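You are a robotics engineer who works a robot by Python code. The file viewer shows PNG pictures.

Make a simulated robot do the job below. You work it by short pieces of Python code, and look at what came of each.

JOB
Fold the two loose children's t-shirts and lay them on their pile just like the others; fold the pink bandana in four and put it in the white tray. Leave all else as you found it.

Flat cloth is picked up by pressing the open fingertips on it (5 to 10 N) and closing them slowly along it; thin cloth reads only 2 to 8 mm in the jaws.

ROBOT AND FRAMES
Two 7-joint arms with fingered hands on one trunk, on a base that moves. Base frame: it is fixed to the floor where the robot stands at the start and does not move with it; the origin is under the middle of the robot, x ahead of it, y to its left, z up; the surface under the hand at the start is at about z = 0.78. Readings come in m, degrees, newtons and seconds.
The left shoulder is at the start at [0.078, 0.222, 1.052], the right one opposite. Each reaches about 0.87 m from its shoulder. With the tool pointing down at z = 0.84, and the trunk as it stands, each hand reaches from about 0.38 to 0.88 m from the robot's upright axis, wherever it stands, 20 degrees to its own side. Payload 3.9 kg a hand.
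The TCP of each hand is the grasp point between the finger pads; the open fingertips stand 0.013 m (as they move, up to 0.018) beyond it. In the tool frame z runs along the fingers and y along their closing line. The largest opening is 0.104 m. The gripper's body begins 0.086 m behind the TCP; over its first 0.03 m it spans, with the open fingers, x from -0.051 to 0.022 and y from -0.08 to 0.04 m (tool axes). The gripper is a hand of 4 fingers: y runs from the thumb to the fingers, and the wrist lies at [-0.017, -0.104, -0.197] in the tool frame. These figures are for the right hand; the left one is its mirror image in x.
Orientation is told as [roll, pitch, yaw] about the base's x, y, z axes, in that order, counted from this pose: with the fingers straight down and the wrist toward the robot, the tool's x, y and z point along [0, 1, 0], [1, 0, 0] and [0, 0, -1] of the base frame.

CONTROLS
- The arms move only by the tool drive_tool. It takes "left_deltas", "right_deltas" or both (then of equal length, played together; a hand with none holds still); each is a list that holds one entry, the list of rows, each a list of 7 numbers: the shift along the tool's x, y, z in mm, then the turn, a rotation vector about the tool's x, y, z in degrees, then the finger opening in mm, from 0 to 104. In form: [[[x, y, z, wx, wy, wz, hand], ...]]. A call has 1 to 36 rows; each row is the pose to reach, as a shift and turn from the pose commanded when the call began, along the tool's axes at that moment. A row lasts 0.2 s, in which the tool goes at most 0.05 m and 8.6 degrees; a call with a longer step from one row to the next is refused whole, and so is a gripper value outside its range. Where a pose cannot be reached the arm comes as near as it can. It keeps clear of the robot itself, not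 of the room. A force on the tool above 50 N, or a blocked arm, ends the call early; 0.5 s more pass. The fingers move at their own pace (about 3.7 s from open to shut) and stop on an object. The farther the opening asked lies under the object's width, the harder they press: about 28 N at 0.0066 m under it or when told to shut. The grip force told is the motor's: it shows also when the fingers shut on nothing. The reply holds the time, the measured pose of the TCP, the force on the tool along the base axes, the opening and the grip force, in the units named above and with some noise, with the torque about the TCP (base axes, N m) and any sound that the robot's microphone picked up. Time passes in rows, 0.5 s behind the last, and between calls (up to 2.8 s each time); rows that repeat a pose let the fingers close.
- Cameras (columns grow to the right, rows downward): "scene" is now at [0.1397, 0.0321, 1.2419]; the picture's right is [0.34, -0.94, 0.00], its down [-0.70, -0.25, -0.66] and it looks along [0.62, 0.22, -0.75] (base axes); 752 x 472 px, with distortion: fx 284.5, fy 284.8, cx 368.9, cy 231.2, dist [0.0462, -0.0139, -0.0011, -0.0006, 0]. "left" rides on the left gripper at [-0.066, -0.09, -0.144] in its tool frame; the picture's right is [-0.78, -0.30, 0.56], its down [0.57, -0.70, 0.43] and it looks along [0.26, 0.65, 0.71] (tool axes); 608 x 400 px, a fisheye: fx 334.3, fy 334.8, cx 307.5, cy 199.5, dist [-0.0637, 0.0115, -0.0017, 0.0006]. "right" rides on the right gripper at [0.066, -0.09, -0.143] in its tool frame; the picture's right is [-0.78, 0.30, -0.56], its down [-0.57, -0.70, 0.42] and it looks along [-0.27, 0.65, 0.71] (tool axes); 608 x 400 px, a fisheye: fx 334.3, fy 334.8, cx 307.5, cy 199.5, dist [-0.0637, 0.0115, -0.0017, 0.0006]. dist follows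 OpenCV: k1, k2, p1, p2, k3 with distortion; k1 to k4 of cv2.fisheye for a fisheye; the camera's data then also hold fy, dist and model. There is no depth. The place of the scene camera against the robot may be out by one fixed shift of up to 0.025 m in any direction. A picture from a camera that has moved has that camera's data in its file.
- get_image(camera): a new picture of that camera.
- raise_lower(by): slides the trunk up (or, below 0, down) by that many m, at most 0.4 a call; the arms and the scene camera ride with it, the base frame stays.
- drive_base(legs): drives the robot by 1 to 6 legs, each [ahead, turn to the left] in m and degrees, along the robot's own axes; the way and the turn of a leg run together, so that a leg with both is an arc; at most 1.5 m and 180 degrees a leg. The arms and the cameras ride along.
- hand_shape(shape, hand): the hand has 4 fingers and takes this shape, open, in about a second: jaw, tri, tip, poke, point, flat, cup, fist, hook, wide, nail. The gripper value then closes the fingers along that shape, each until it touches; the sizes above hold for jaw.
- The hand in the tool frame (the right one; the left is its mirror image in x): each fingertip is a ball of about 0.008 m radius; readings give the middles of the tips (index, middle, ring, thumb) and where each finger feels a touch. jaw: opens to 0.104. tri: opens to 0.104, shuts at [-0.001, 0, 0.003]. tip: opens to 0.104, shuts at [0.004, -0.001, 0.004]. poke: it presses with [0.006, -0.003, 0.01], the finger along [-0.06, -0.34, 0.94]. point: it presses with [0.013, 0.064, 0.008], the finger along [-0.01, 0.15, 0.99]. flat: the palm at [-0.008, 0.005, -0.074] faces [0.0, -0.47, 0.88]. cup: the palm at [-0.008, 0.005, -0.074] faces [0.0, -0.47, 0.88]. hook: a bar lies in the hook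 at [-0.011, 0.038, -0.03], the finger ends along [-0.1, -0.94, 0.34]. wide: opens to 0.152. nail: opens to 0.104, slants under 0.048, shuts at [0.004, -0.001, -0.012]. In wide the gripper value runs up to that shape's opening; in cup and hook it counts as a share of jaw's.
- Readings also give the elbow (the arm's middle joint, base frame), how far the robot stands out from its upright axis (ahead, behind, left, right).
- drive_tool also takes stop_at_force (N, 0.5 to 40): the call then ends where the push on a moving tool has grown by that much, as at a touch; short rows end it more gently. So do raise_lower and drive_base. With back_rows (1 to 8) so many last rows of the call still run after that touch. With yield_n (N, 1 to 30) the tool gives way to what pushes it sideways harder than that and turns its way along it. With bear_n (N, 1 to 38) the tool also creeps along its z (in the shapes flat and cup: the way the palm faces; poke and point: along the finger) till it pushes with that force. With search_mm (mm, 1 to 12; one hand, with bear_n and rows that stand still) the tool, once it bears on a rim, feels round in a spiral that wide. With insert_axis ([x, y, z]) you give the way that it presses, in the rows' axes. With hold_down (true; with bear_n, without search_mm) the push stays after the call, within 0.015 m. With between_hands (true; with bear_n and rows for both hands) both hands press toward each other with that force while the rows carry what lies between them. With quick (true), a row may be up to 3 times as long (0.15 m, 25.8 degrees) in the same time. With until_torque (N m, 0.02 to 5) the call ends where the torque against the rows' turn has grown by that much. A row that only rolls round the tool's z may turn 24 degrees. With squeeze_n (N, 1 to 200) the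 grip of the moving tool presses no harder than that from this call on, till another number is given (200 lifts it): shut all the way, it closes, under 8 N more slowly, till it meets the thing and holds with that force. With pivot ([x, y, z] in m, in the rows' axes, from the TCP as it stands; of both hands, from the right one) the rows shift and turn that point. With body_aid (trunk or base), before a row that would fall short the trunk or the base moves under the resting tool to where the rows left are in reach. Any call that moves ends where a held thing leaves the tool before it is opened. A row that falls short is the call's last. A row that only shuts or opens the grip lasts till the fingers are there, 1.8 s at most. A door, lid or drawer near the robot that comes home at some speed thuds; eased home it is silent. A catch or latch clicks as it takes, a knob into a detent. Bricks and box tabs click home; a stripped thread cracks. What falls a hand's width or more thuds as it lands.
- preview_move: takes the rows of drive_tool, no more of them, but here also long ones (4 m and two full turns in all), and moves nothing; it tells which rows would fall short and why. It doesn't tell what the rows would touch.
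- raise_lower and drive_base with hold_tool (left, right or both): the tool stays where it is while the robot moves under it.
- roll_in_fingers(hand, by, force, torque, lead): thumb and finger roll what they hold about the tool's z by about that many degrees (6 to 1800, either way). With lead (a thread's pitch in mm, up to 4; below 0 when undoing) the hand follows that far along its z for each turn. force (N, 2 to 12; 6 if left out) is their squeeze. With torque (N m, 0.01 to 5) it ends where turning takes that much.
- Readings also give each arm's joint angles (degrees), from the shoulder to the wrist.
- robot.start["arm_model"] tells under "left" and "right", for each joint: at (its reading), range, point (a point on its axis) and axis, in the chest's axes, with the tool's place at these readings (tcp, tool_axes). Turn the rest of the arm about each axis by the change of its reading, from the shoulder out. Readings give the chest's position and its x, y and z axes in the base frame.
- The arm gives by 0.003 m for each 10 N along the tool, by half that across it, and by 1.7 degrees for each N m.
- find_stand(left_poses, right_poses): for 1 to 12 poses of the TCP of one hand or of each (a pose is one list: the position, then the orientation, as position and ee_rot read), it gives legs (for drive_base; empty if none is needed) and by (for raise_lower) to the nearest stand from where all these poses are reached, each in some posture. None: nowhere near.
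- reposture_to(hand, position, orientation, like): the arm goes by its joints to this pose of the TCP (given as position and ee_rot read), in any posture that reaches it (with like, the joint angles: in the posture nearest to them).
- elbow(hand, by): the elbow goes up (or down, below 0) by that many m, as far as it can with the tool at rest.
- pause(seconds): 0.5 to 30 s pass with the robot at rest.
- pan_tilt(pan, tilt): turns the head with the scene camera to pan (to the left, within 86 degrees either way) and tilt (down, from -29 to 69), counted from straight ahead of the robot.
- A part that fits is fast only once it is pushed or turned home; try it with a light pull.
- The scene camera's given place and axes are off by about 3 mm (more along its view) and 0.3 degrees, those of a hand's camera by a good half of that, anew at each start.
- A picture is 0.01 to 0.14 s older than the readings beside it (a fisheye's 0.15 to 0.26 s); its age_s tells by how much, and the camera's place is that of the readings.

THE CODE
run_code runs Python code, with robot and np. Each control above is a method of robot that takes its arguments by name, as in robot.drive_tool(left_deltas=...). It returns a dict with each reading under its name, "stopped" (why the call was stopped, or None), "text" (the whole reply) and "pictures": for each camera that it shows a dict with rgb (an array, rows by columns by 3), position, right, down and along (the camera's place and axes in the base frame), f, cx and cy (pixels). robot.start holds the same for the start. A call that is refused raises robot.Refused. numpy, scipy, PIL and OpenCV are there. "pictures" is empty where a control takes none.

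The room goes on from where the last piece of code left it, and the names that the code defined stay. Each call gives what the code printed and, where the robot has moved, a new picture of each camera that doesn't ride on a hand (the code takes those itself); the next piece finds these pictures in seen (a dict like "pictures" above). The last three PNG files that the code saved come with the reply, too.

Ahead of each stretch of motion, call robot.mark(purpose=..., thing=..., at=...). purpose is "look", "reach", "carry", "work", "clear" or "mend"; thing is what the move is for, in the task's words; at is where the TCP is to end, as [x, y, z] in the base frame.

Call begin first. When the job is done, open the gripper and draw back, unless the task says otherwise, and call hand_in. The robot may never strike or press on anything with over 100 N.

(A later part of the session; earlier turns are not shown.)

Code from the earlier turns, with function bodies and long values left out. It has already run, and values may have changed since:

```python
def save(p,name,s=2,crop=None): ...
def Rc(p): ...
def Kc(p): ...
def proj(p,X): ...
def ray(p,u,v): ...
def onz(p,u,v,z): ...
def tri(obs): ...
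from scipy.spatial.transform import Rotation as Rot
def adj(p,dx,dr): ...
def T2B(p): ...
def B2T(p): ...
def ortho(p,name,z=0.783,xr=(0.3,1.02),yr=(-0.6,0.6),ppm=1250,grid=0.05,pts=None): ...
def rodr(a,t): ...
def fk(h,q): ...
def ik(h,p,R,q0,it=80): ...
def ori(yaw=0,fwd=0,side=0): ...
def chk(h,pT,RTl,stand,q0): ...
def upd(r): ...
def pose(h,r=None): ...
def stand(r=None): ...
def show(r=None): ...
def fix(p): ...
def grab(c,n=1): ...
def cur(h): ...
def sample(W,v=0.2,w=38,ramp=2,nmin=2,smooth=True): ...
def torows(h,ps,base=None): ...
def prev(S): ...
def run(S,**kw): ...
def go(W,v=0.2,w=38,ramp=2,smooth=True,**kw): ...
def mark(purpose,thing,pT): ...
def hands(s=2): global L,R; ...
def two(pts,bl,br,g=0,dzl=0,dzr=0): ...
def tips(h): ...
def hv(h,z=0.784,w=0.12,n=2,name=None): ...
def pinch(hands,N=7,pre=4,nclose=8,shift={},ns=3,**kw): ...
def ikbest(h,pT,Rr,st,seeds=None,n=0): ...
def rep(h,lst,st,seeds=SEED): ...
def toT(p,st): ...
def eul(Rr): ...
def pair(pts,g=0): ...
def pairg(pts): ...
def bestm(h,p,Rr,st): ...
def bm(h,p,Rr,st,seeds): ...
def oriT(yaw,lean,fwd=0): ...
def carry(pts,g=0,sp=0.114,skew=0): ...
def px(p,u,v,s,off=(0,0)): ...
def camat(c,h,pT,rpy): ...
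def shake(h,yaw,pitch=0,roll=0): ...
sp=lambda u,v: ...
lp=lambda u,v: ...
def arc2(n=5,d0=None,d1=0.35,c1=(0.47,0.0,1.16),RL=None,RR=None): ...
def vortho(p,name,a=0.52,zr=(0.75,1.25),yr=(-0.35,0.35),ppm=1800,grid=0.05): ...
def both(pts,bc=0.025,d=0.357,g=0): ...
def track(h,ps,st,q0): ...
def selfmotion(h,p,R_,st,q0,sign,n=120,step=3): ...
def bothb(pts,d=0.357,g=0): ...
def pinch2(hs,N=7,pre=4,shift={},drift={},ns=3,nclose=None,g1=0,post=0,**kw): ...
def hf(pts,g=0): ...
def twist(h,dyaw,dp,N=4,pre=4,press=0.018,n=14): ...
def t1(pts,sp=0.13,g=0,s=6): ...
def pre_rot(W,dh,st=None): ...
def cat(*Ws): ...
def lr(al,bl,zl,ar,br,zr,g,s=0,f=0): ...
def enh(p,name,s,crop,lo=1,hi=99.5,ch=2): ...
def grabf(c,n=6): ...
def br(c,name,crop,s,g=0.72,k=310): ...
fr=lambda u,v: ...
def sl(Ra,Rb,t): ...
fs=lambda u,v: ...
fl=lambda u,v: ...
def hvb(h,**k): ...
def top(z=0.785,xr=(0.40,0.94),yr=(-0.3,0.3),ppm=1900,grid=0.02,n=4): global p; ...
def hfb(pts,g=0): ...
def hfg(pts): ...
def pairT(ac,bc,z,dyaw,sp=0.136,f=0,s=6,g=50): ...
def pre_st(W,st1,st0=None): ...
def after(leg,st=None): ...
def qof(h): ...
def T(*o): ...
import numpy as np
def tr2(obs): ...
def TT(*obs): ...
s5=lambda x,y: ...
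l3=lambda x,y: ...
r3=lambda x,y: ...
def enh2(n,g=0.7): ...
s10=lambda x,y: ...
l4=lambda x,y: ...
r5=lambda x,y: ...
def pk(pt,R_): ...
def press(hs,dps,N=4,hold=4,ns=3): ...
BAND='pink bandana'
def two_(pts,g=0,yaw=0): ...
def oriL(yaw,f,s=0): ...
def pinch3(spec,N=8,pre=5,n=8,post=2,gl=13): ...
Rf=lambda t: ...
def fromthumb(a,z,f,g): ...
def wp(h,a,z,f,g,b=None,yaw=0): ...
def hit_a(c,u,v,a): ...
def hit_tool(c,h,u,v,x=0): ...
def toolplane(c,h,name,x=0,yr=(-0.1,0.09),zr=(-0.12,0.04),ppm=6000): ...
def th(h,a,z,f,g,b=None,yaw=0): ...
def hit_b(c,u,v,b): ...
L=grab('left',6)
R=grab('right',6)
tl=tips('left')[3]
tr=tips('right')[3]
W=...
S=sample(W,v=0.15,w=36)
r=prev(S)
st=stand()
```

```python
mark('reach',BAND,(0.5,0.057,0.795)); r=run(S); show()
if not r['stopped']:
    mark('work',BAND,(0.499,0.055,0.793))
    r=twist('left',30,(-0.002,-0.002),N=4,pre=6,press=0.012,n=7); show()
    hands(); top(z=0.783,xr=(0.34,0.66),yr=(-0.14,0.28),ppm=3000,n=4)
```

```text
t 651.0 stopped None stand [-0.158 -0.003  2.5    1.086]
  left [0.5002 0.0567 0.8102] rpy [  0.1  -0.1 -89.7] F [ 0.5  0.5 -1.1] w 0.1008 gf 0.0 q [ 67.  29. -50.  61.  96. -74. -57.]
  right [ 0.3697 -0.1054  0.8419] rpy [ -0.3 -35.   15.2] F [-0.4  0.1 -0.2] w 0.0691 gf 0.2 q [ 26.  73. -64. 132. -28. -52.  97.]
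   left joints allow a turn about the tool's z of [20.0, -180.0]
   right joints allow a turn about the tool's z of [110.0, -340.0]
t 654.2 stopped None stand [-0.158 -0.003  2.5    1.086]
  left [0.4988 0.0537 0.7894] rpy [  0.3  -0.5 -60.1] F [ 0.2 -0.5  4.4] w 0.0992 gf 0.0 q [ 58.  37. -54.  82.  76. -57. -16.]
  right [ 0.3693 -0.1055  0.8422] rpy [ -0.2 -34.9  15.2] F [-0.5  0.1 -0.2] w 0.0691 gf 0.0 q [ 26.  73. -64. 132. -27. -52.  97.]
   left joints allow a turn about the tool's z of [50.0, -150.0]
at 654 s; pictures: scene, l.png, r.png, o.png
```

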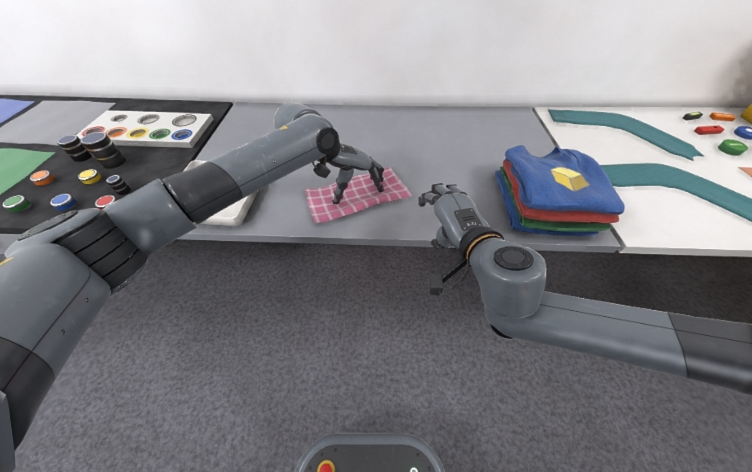

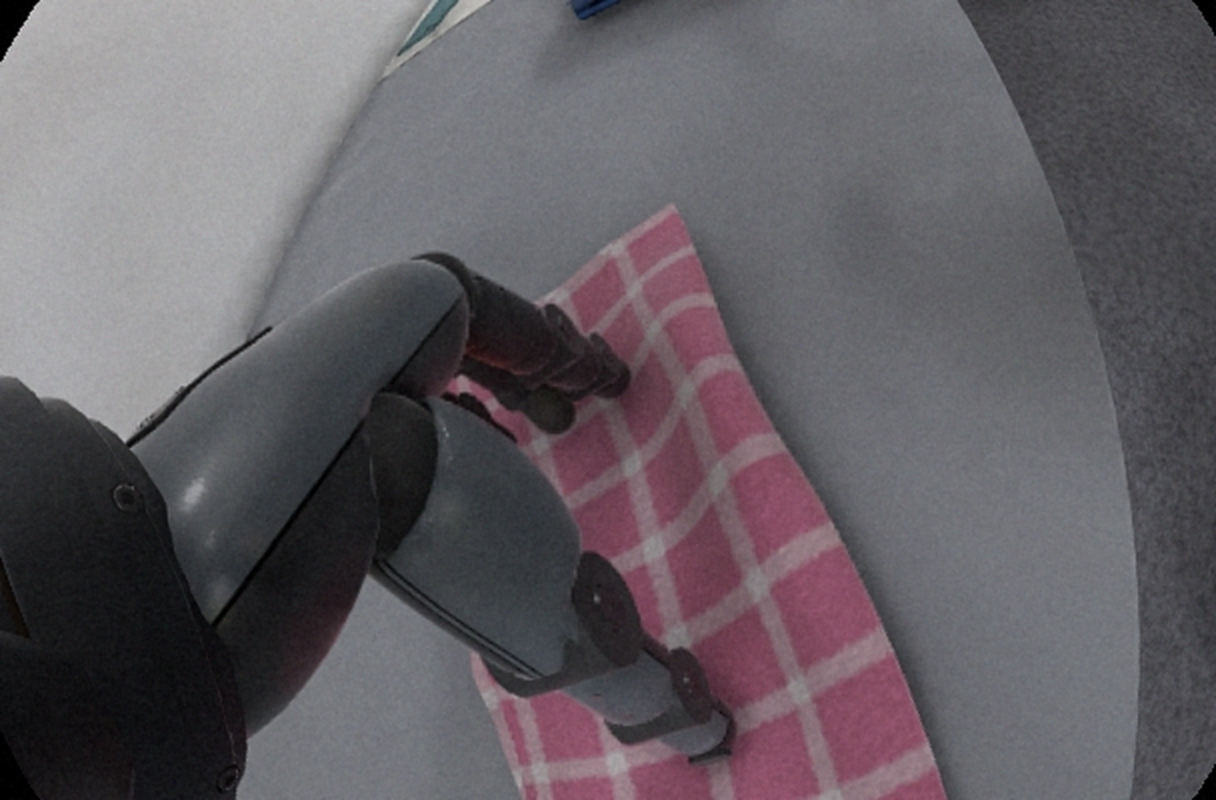

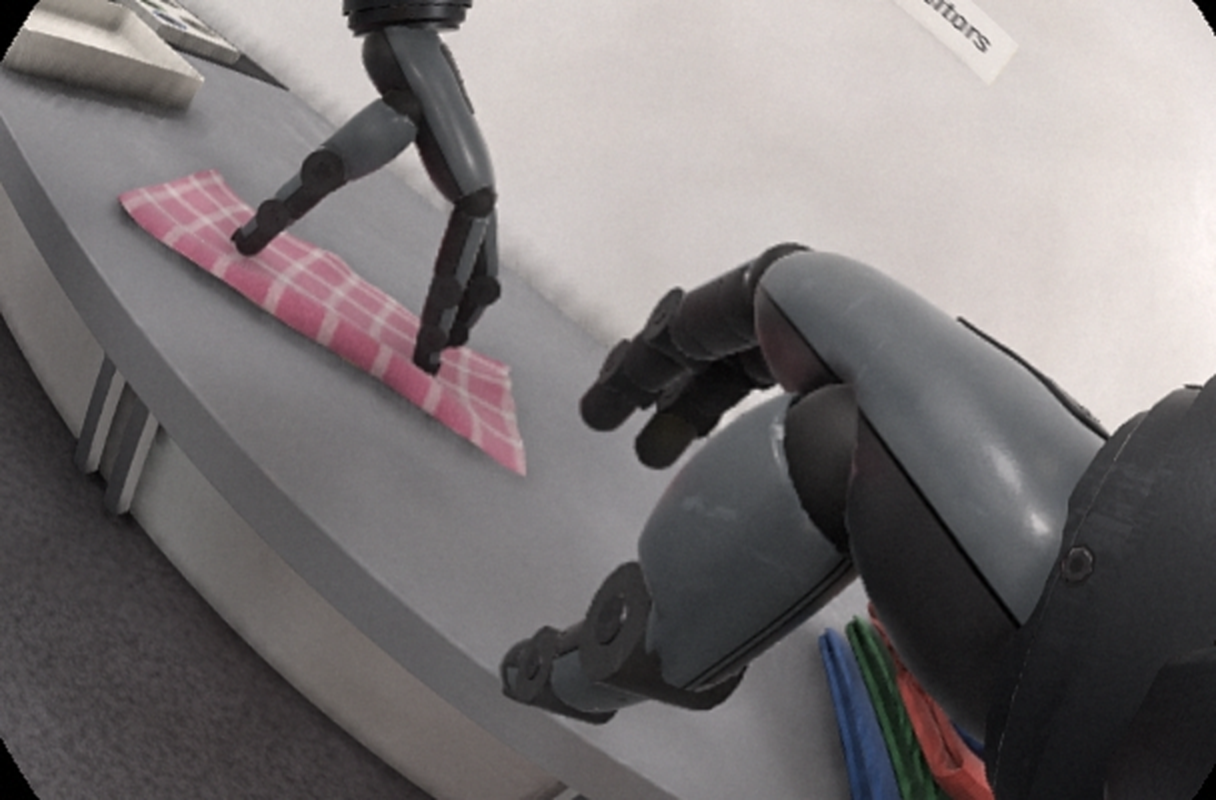

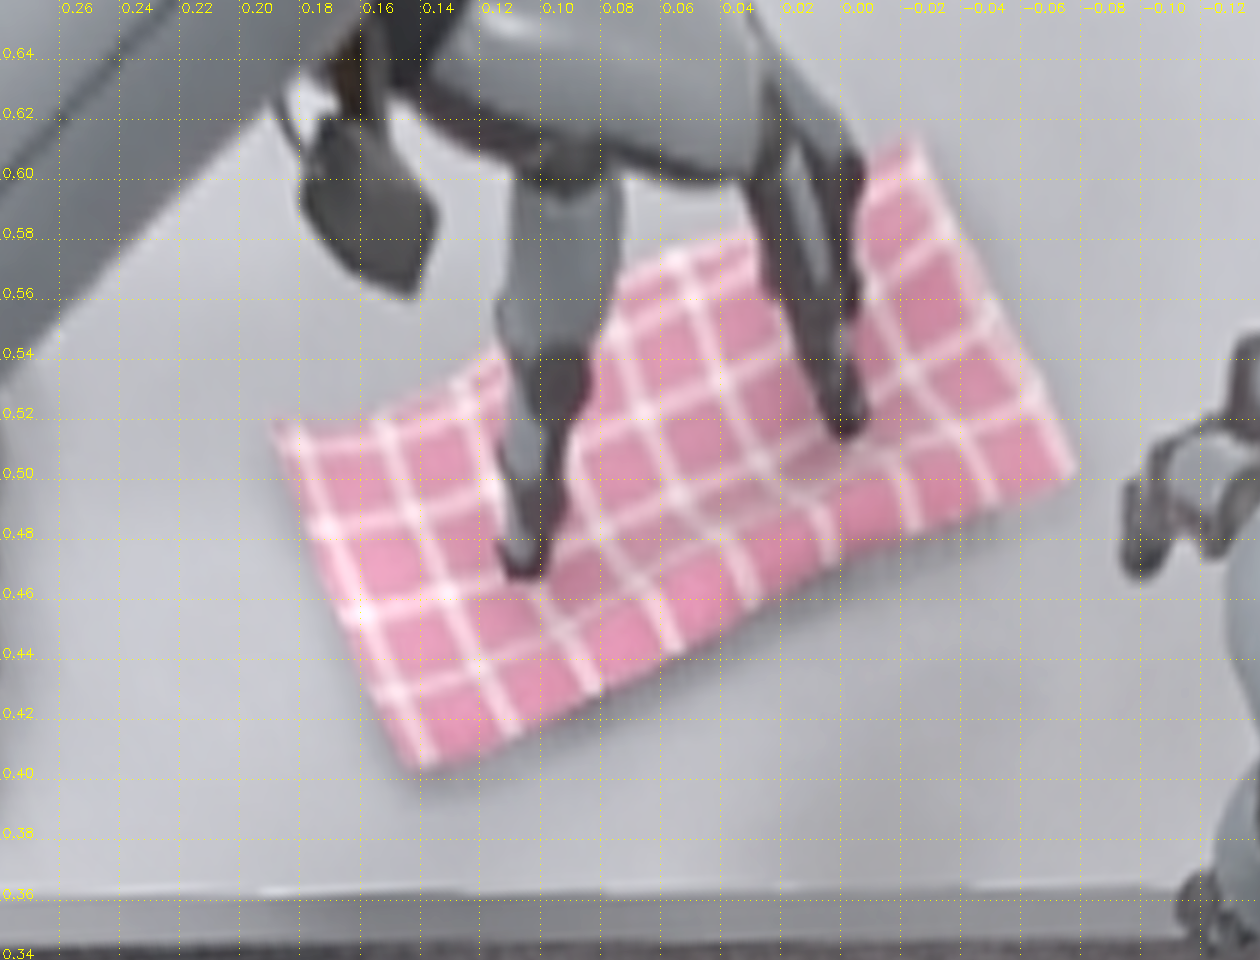

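```python
mark('work',BAND,(0.492,0.046,0.79))
r=twist('left',67,(-0.006,-0.008),N=4,pre=0,press=0.0,n=14); show()
hands(); top(z=0.783,xr=(0.32,0.68),yr=(-0.14,0.24),ppm=2800,n=4)
```

```text
t 657.5 stopped None stand [-0.158 -0.003  2.5    1.086]
  left [0.4926 0.0463 0.7899] rpy [ 0.9 -1.   6.6] F [ 0.6 -0.5  3.9] w 0.0896 gf 0.0 q [ 51.  27. -57.  90.  22. -80.  68.]
  right [ 0.3694 -0.1055  0.8421] rpy [ -0.2 -34.9  15.2] F [-1.  -0.2  0.1] w 0.0691 gf 0.0 q [ 26.  73. -64. 132. -27. -52.  97.]
   left joints allow a turn about the tool's z of [120.0, -80.0]
at 659 s; pictures: scene, l.png, r.png, o.png
```

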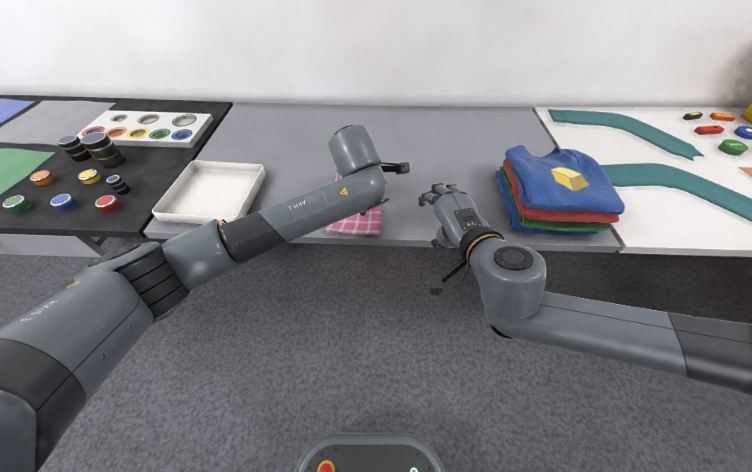

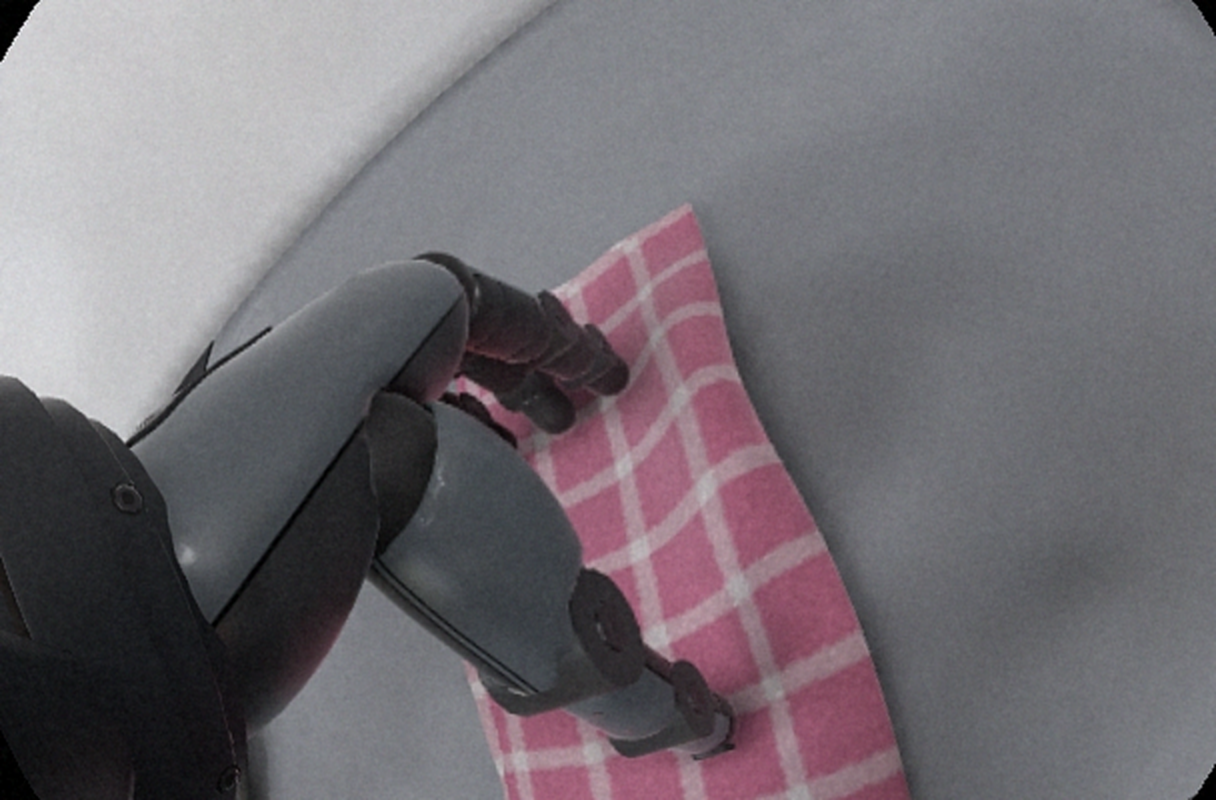

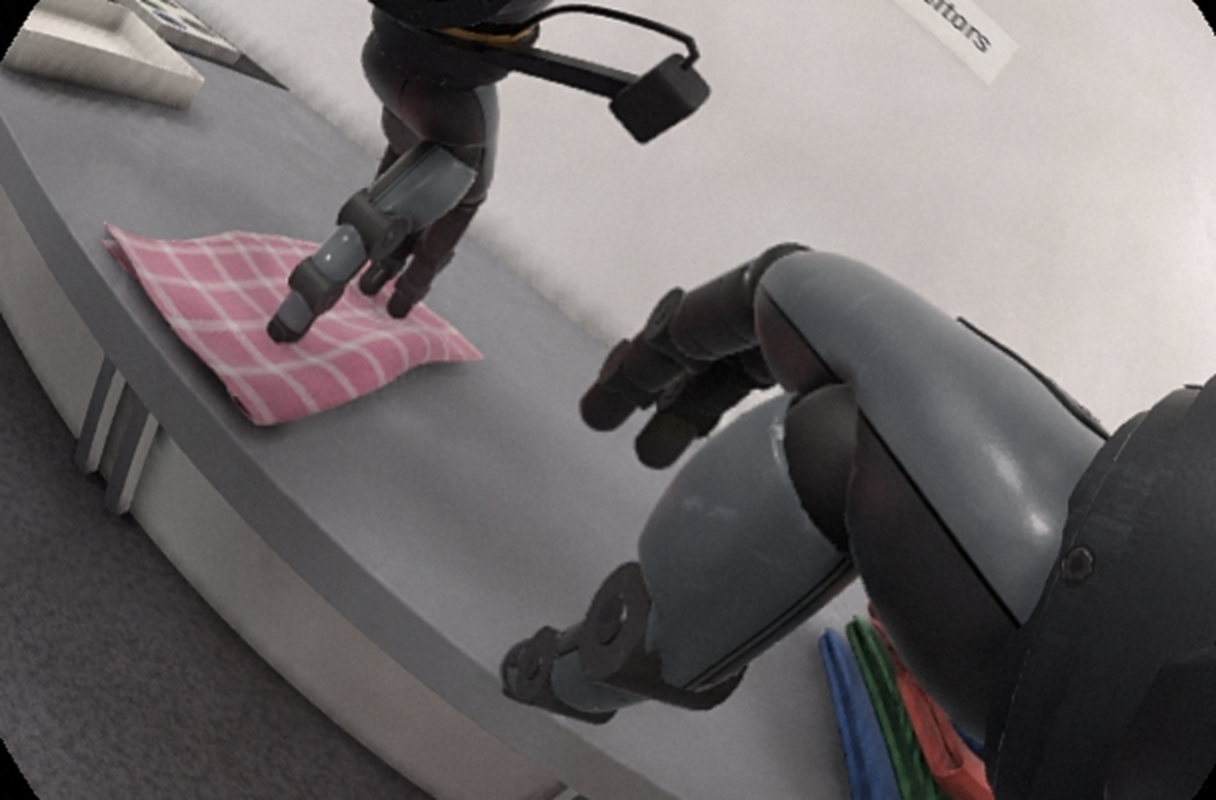

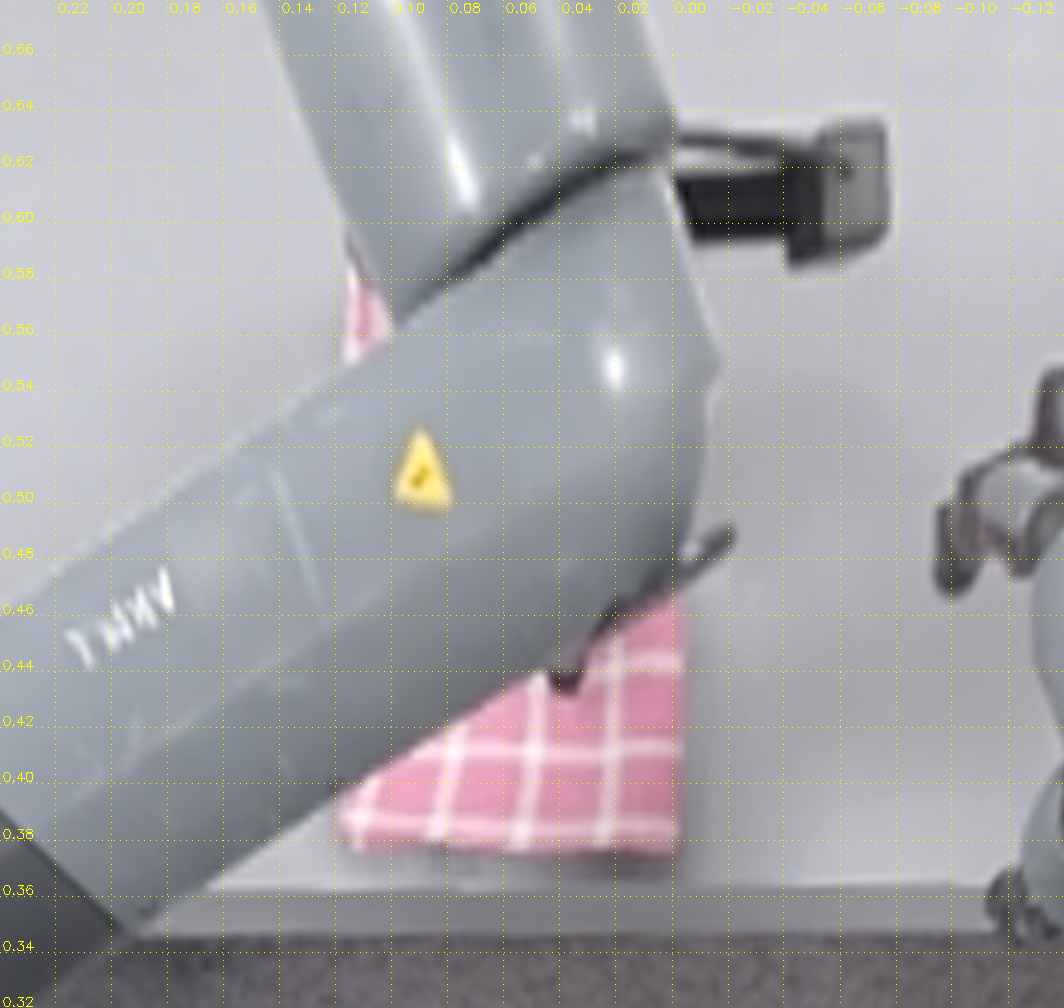

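```python
ortho(L,'lo.png',z=0.785,xr=(0.36,0.66),yr=(-0.08,0.18),ppm=3200,grid=0.02,pts=tips('left'))
ortho(R,'ro.png',z=0.790,xr=(0.34,0.66),yr=(-0.08,0.18),ppm=3200,grid=0.02,pts=tips('left'))
R=grab('right',6); br(R,'r.png',(40,95,260,225),6)
```

```text
at 662 s; pictures: lo.png, ro.png, r.png
```

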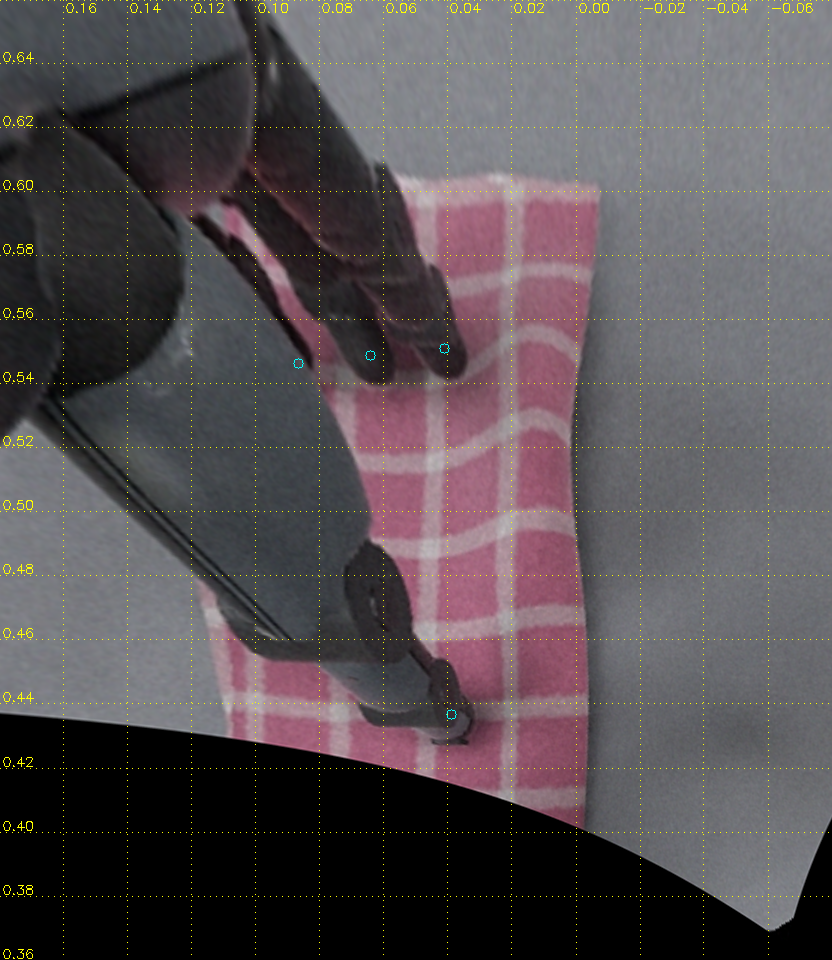

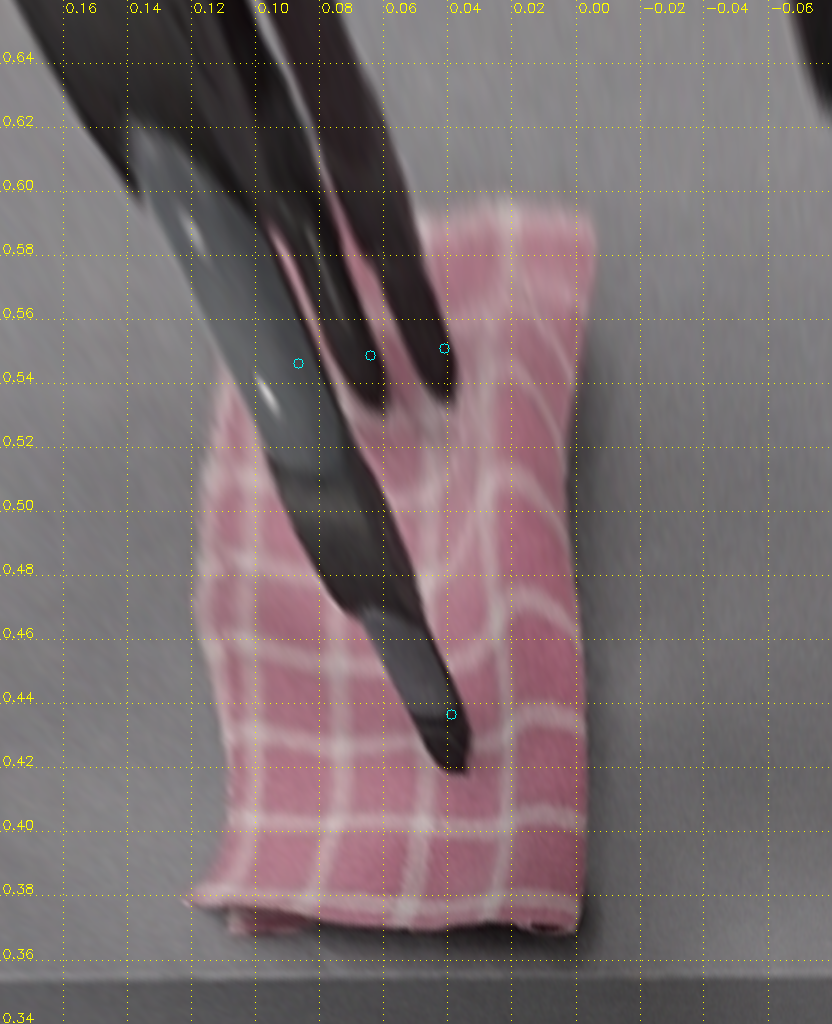

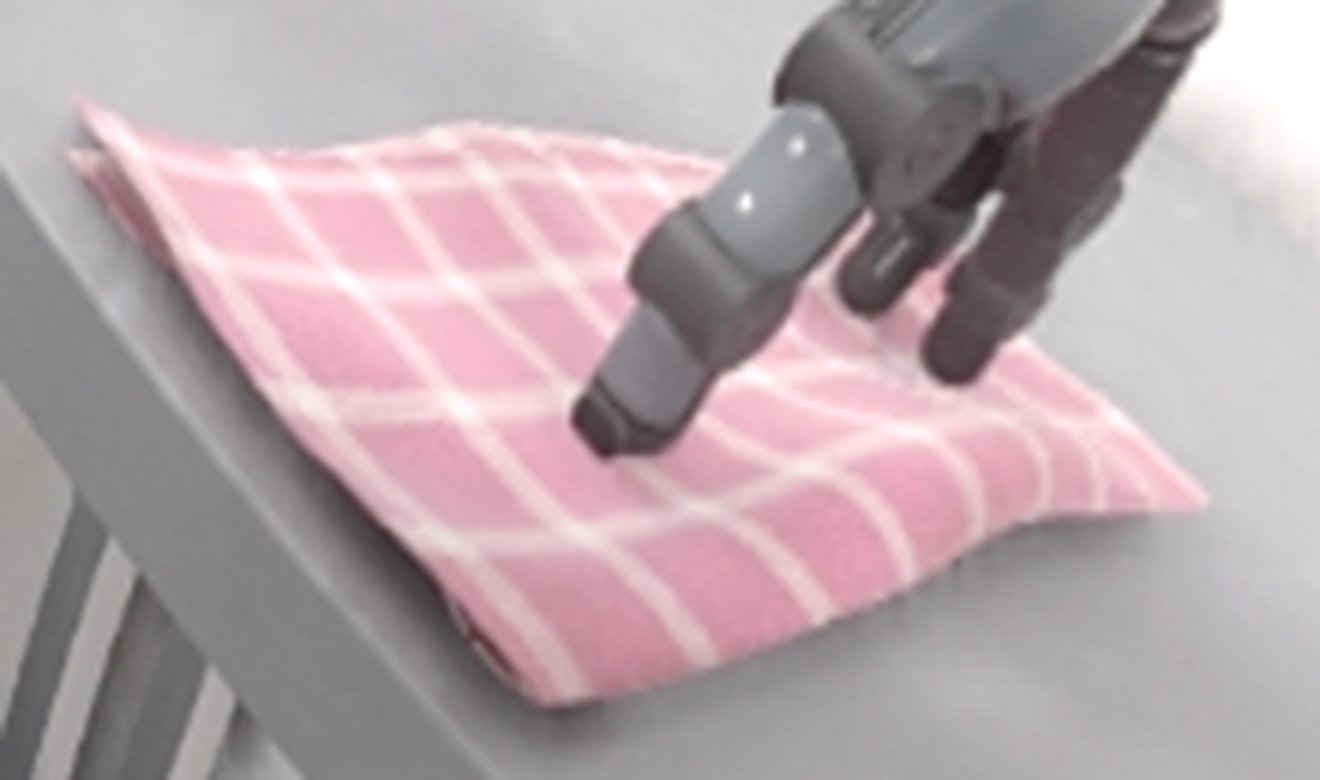

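```python
mark('work',BAND,(0.439,0.044,0.79))
r=twist('left',0,(-0.054,-0.002),N=4,pre=0,press=0.0,n=7); show()
R=grab('right',6); br(R,'r.png',(20,95,280,265),5); L=grab('left',3)
ortho(L,'lo.png',z=0.785,xr=(0.30,0.60),yr=(-0.08,0.18),ppm=3200,grid=0.02,pts=tips('left'))
top(z=0.783,xr=(0.28,0.62),yr=(-0.14,0.24),ppm=2800,n=4)
```

```text
t 664.0 stopped None stand [-0.157 -0.003  2.5    1.086]
  left [0.4386 0.0443 0.7897] rpy [ 0.9 -0.8  6.8] F [1.4 0.8 3.7] w 0.0877 gf 0.0 q [ 46.  30. -57. 102.  18. -87.  72.]
  right [ 0.3697 -0.1055  0.8419] rpy [ -0.2 -34.9  15.2] F [-1.  -0.2  0. ] w 0.0691 gf 0.1 q [ 26.  73. -64. 132. -27. -52.  97.]
   left joints allow a turn about the tool's z of [160.0, -50.0]
at 666 s; pictures: scene, r.png, lo.png, o.png
```

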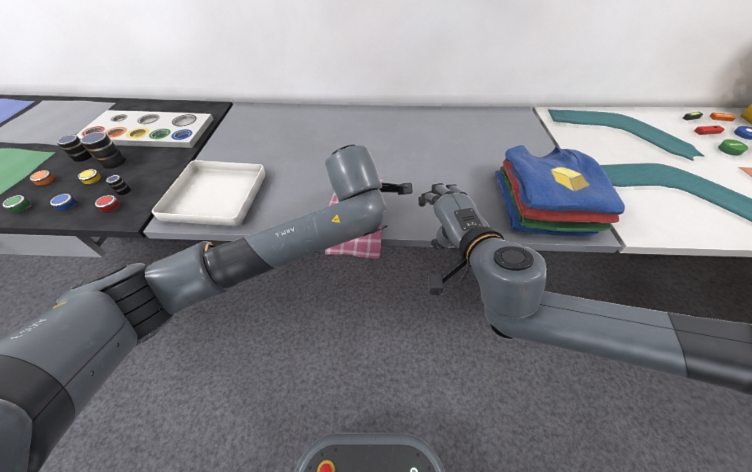

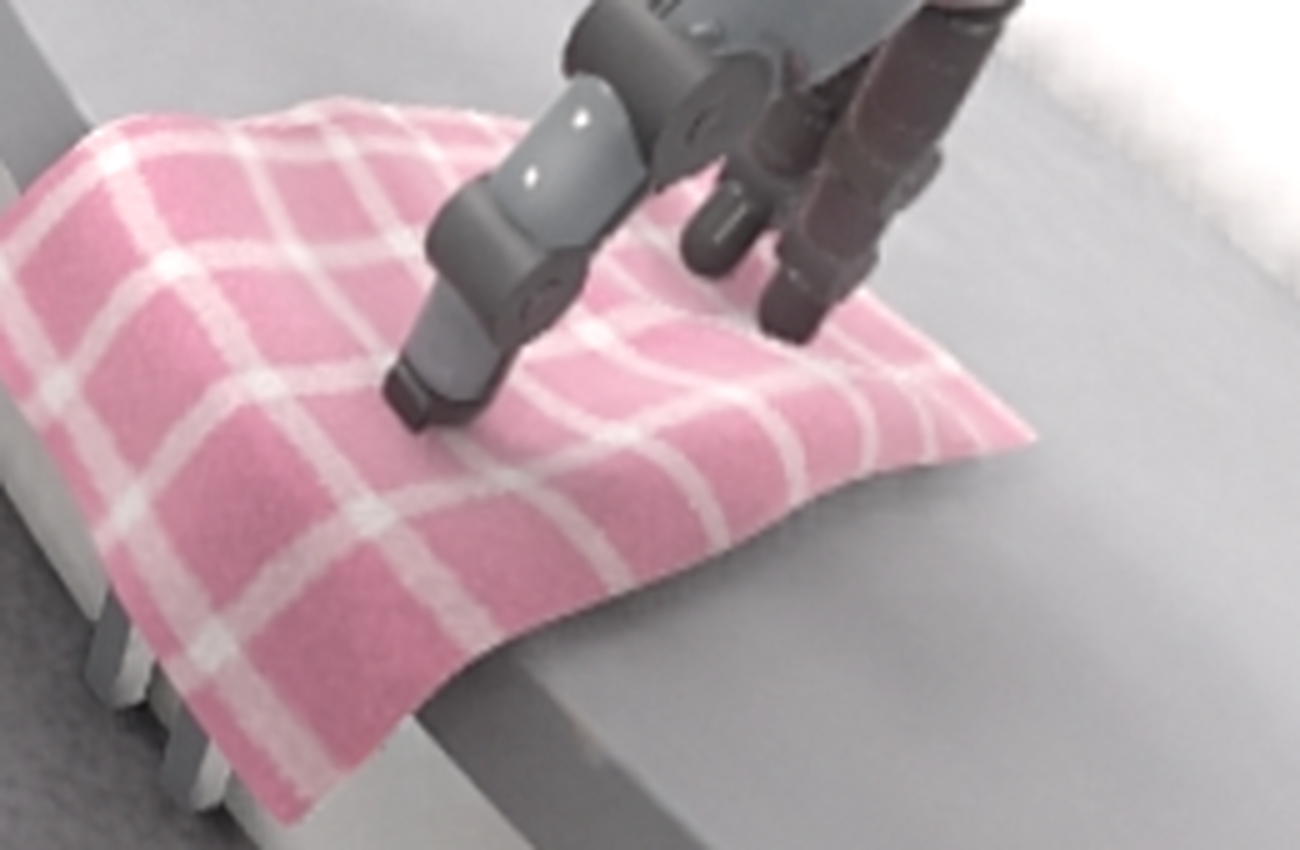

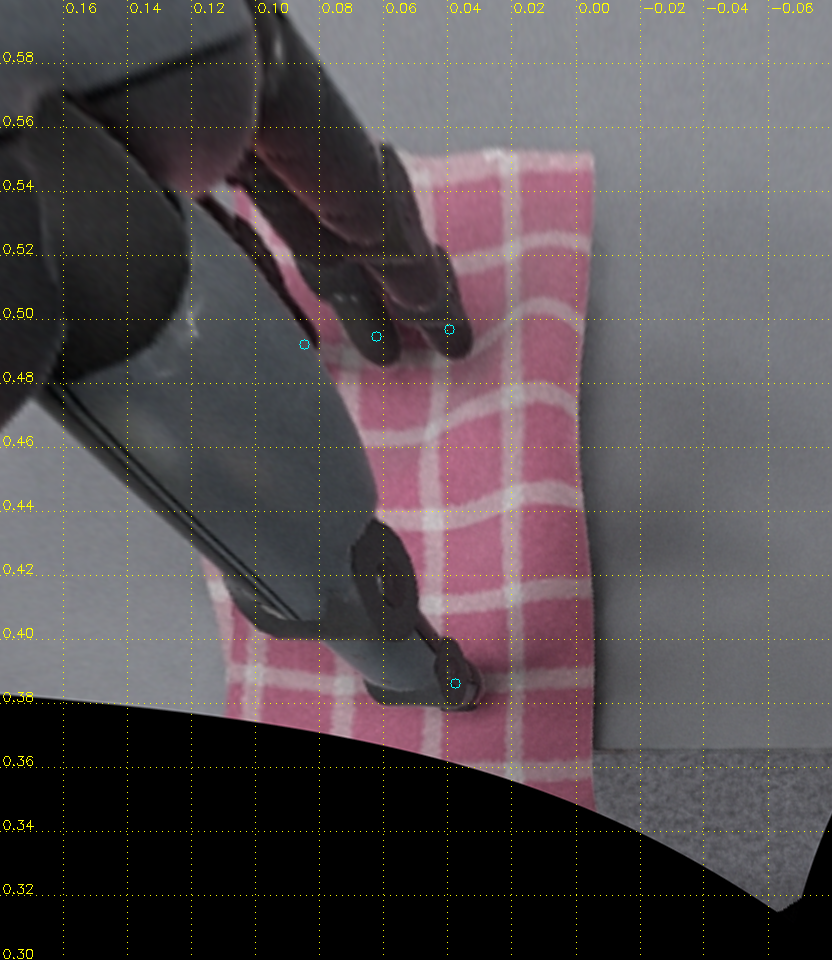

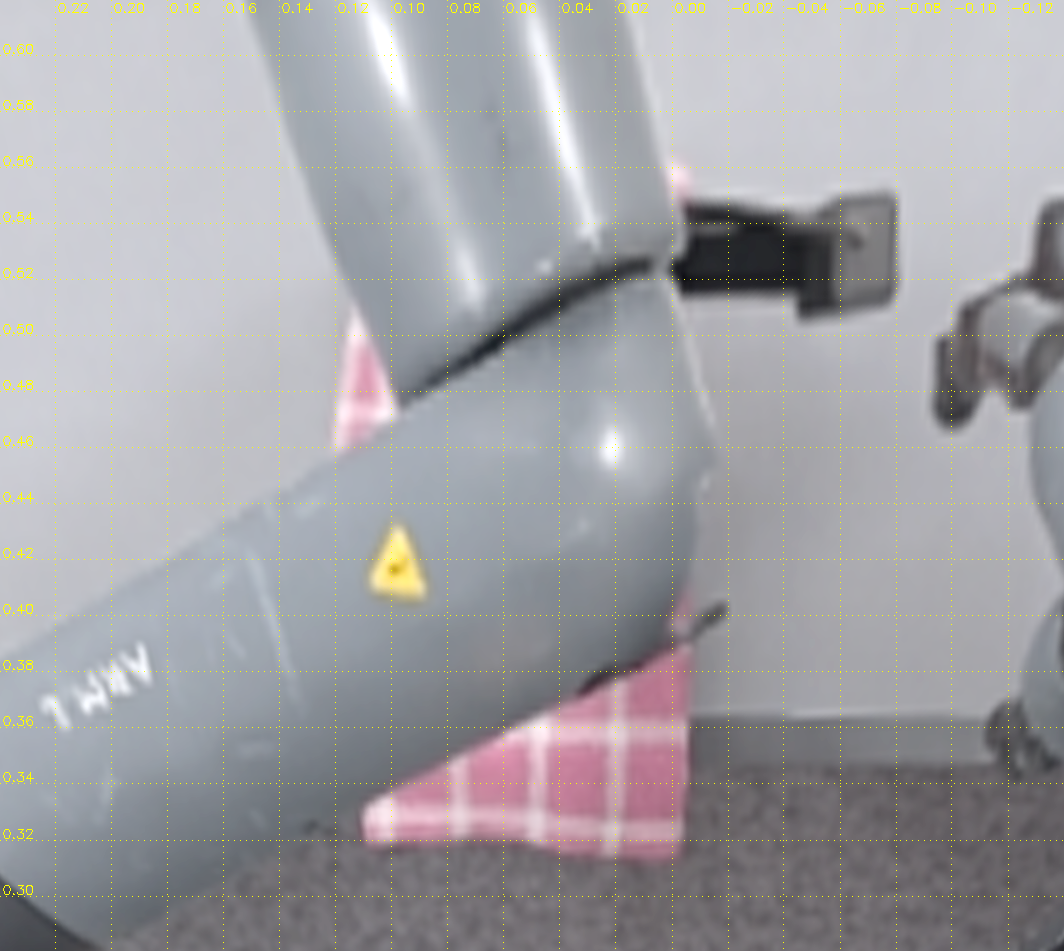

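```python
def oriT(h,f,psi=24):
    Rb=oriL(0,f); s=-1 if h=='left' else 1   # fingers point inward
    Rr=Rb@Rot.from_euler('y',psi*s,degrees=True).as_matrix()
    assert psi==0 or Rr[1,2]*s>0
    return Rr
def th2(h,a,b,z,f,g,psi=24):
    Rr=oriT(h,f,psi); return (np.array([a,b,z])-Rr@np.array([0,-(g/2000+0.0085),0.003]),Rr,g)
def camgap(S):
    o={'left':np.array([-0.066,-0.09,-0.144]),'right':np.array([0.066,-0.09,-0.143])}
    return min(np.linalg.norm((l[0]+l[1]@o['left'])-(r_[0]+r_[1]@o['right'])) for l,r_ in zip(S['left'],S['right']))
p0,R_=pose('left'); pr,Rr=pose('right')
W={'left':[(p0+[0,0,0.016],R_,96),th2('left',0.365,0.06,0.822,12,86,6),th2('left',0.315,0.085,0.80,36,74,16),th2('left',0.300,0.088,0.762,52,68,23),th2('left',0.303,0.086,0.736,60,66)],
   'right':[(pr,Rr,68),(pr+[-0.005,0.008,-0.004],sl(Rr,oriT('right',60),0.15),68),th2('right',0.312,-0.06,0.785,46,68,20),th2('right',0.302,-0.005,0.758,56,66,24),th2('right',0.303,0.018,0.741,60,66)]}
S=sample(W,v=0.13,w=32); print(camgap(S)); r=prev(S)
st=stand()
for h,b in (('left',0.086),('right',0.018)):
    print(h,[bm(h,np.array([a,b,z]),oriT(h,f),st,[qof(h)]) for a,z,f in [(0.37,0.77,66),(0.34,0.785,66),(0.40,0.87,32),(0.48,0.86,-6),(0.53,0.80,-20),(0.56,0.80,3)]])
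```

```text
0.06674533987840162
13 rows; every row is in reach
left fingertips at the last pose, as now bent (base frame): [[0.308, 0.178, 0.822], [0.31, 0.2, 0.817], [0.308, 0.224, 0.814], [0.255, 0.172, 0.725]]
right fingertips at the last pose, as now bent (base frame): [[0.316, 0.132, 0.814], [0.33, 0.115, 0.81], [0.341, 0.096, 0.808], [0.282, 0.11, 0.739]]
left [(13, [12, 48, -56, 95, -107, -47, 159]), (17, [9, 52, -56, 102, -105, -48, 155]), (18, [16, 51, -44, 126, -11, -42, 84]), (42, [43, 38, -36, 102, 48, -72, 58]), (42, [55, 27, -39, 70, 59, -73, 47]), (56, [47, 33, -45, 82, 42, -51, 53])]
right [(30, [21, 39, -69, 92, -92, -58, 142]), (34, [18, 42, -70, 99, -91, -60, 138]), (21, [34, 49, -64, 123, -19, -58, 102]), (41, [60, 46, -61, 103, 50, -61, 82]), (55, [67, 34, -65, 73, 71, -60, 65]), (61, [60, 38, -68, 82, 40, -45, 79])]
at 668 s; pictures: scene
```

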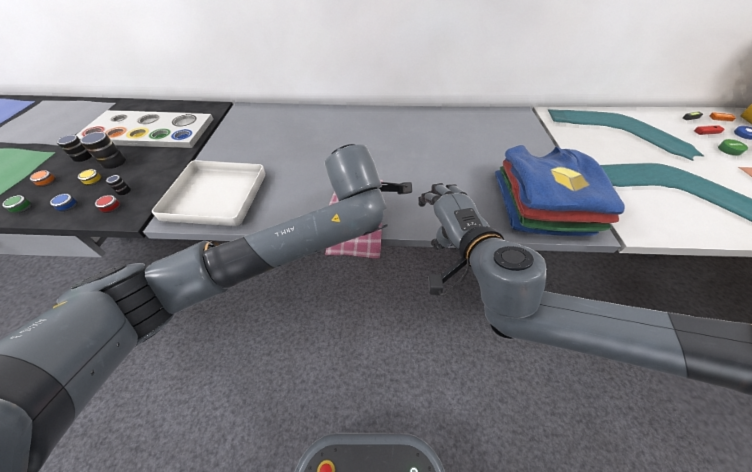

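```python
mark('reach',BAND,W['left'][-1][0]); r=run(S); show()
L=grab('left',4); R=grab('right',4); save(L,'l.png',2); save(R,'r.png',2); enh2('l.png'); enh2('r.png'); top(z=0.783,xr=(0.28,0.62),yr=(-0.14,0.24),ppm=2800,n=4)
print(tips('left'),tips('right'))
```

```text
t 671.7 stopped None stand [-0.157 -0.003  2.5    1.086]
  left [0.3203 0.0863 0.7714] rpy [-24.5 -59.6   0.7] F [ 0.6  0.3 -1.1] w 0.0662 gf 0.0 q [  -2.   48.  -47.  106. -107.  -38.  154.]
  right [0.3215 0.0168 0.7783] rpy [ 24. -60.  -0.] F [-0.4 -0.4 -1. ] w 0.0669 gf 0.0 q [ 16.  43. -72. 104. -85. -59. 134.]
   left joints allow a turn about the tool's z of [190.0, -70.0]
   right joints allow a turn about the tool's z of [120.0, -220.0]
[array([0.3402, 0.0755, 0.807 ]), array([0.3475, 0.095 , 0.8023]), array([0.3532, 0.1168, 0.8009]), array([0.3018, 0.0844, 0.7341])] [array([0.3414, 0.0282, 0.8137]), array([0.3493, 0.0086, 0.8095]), array([ 0.354 , -0.0135,  0.8073]), array([0.3035, 0.0186, 0.7411])]
at 672 s; pictures: scene, l.png, r.png, o.png
```

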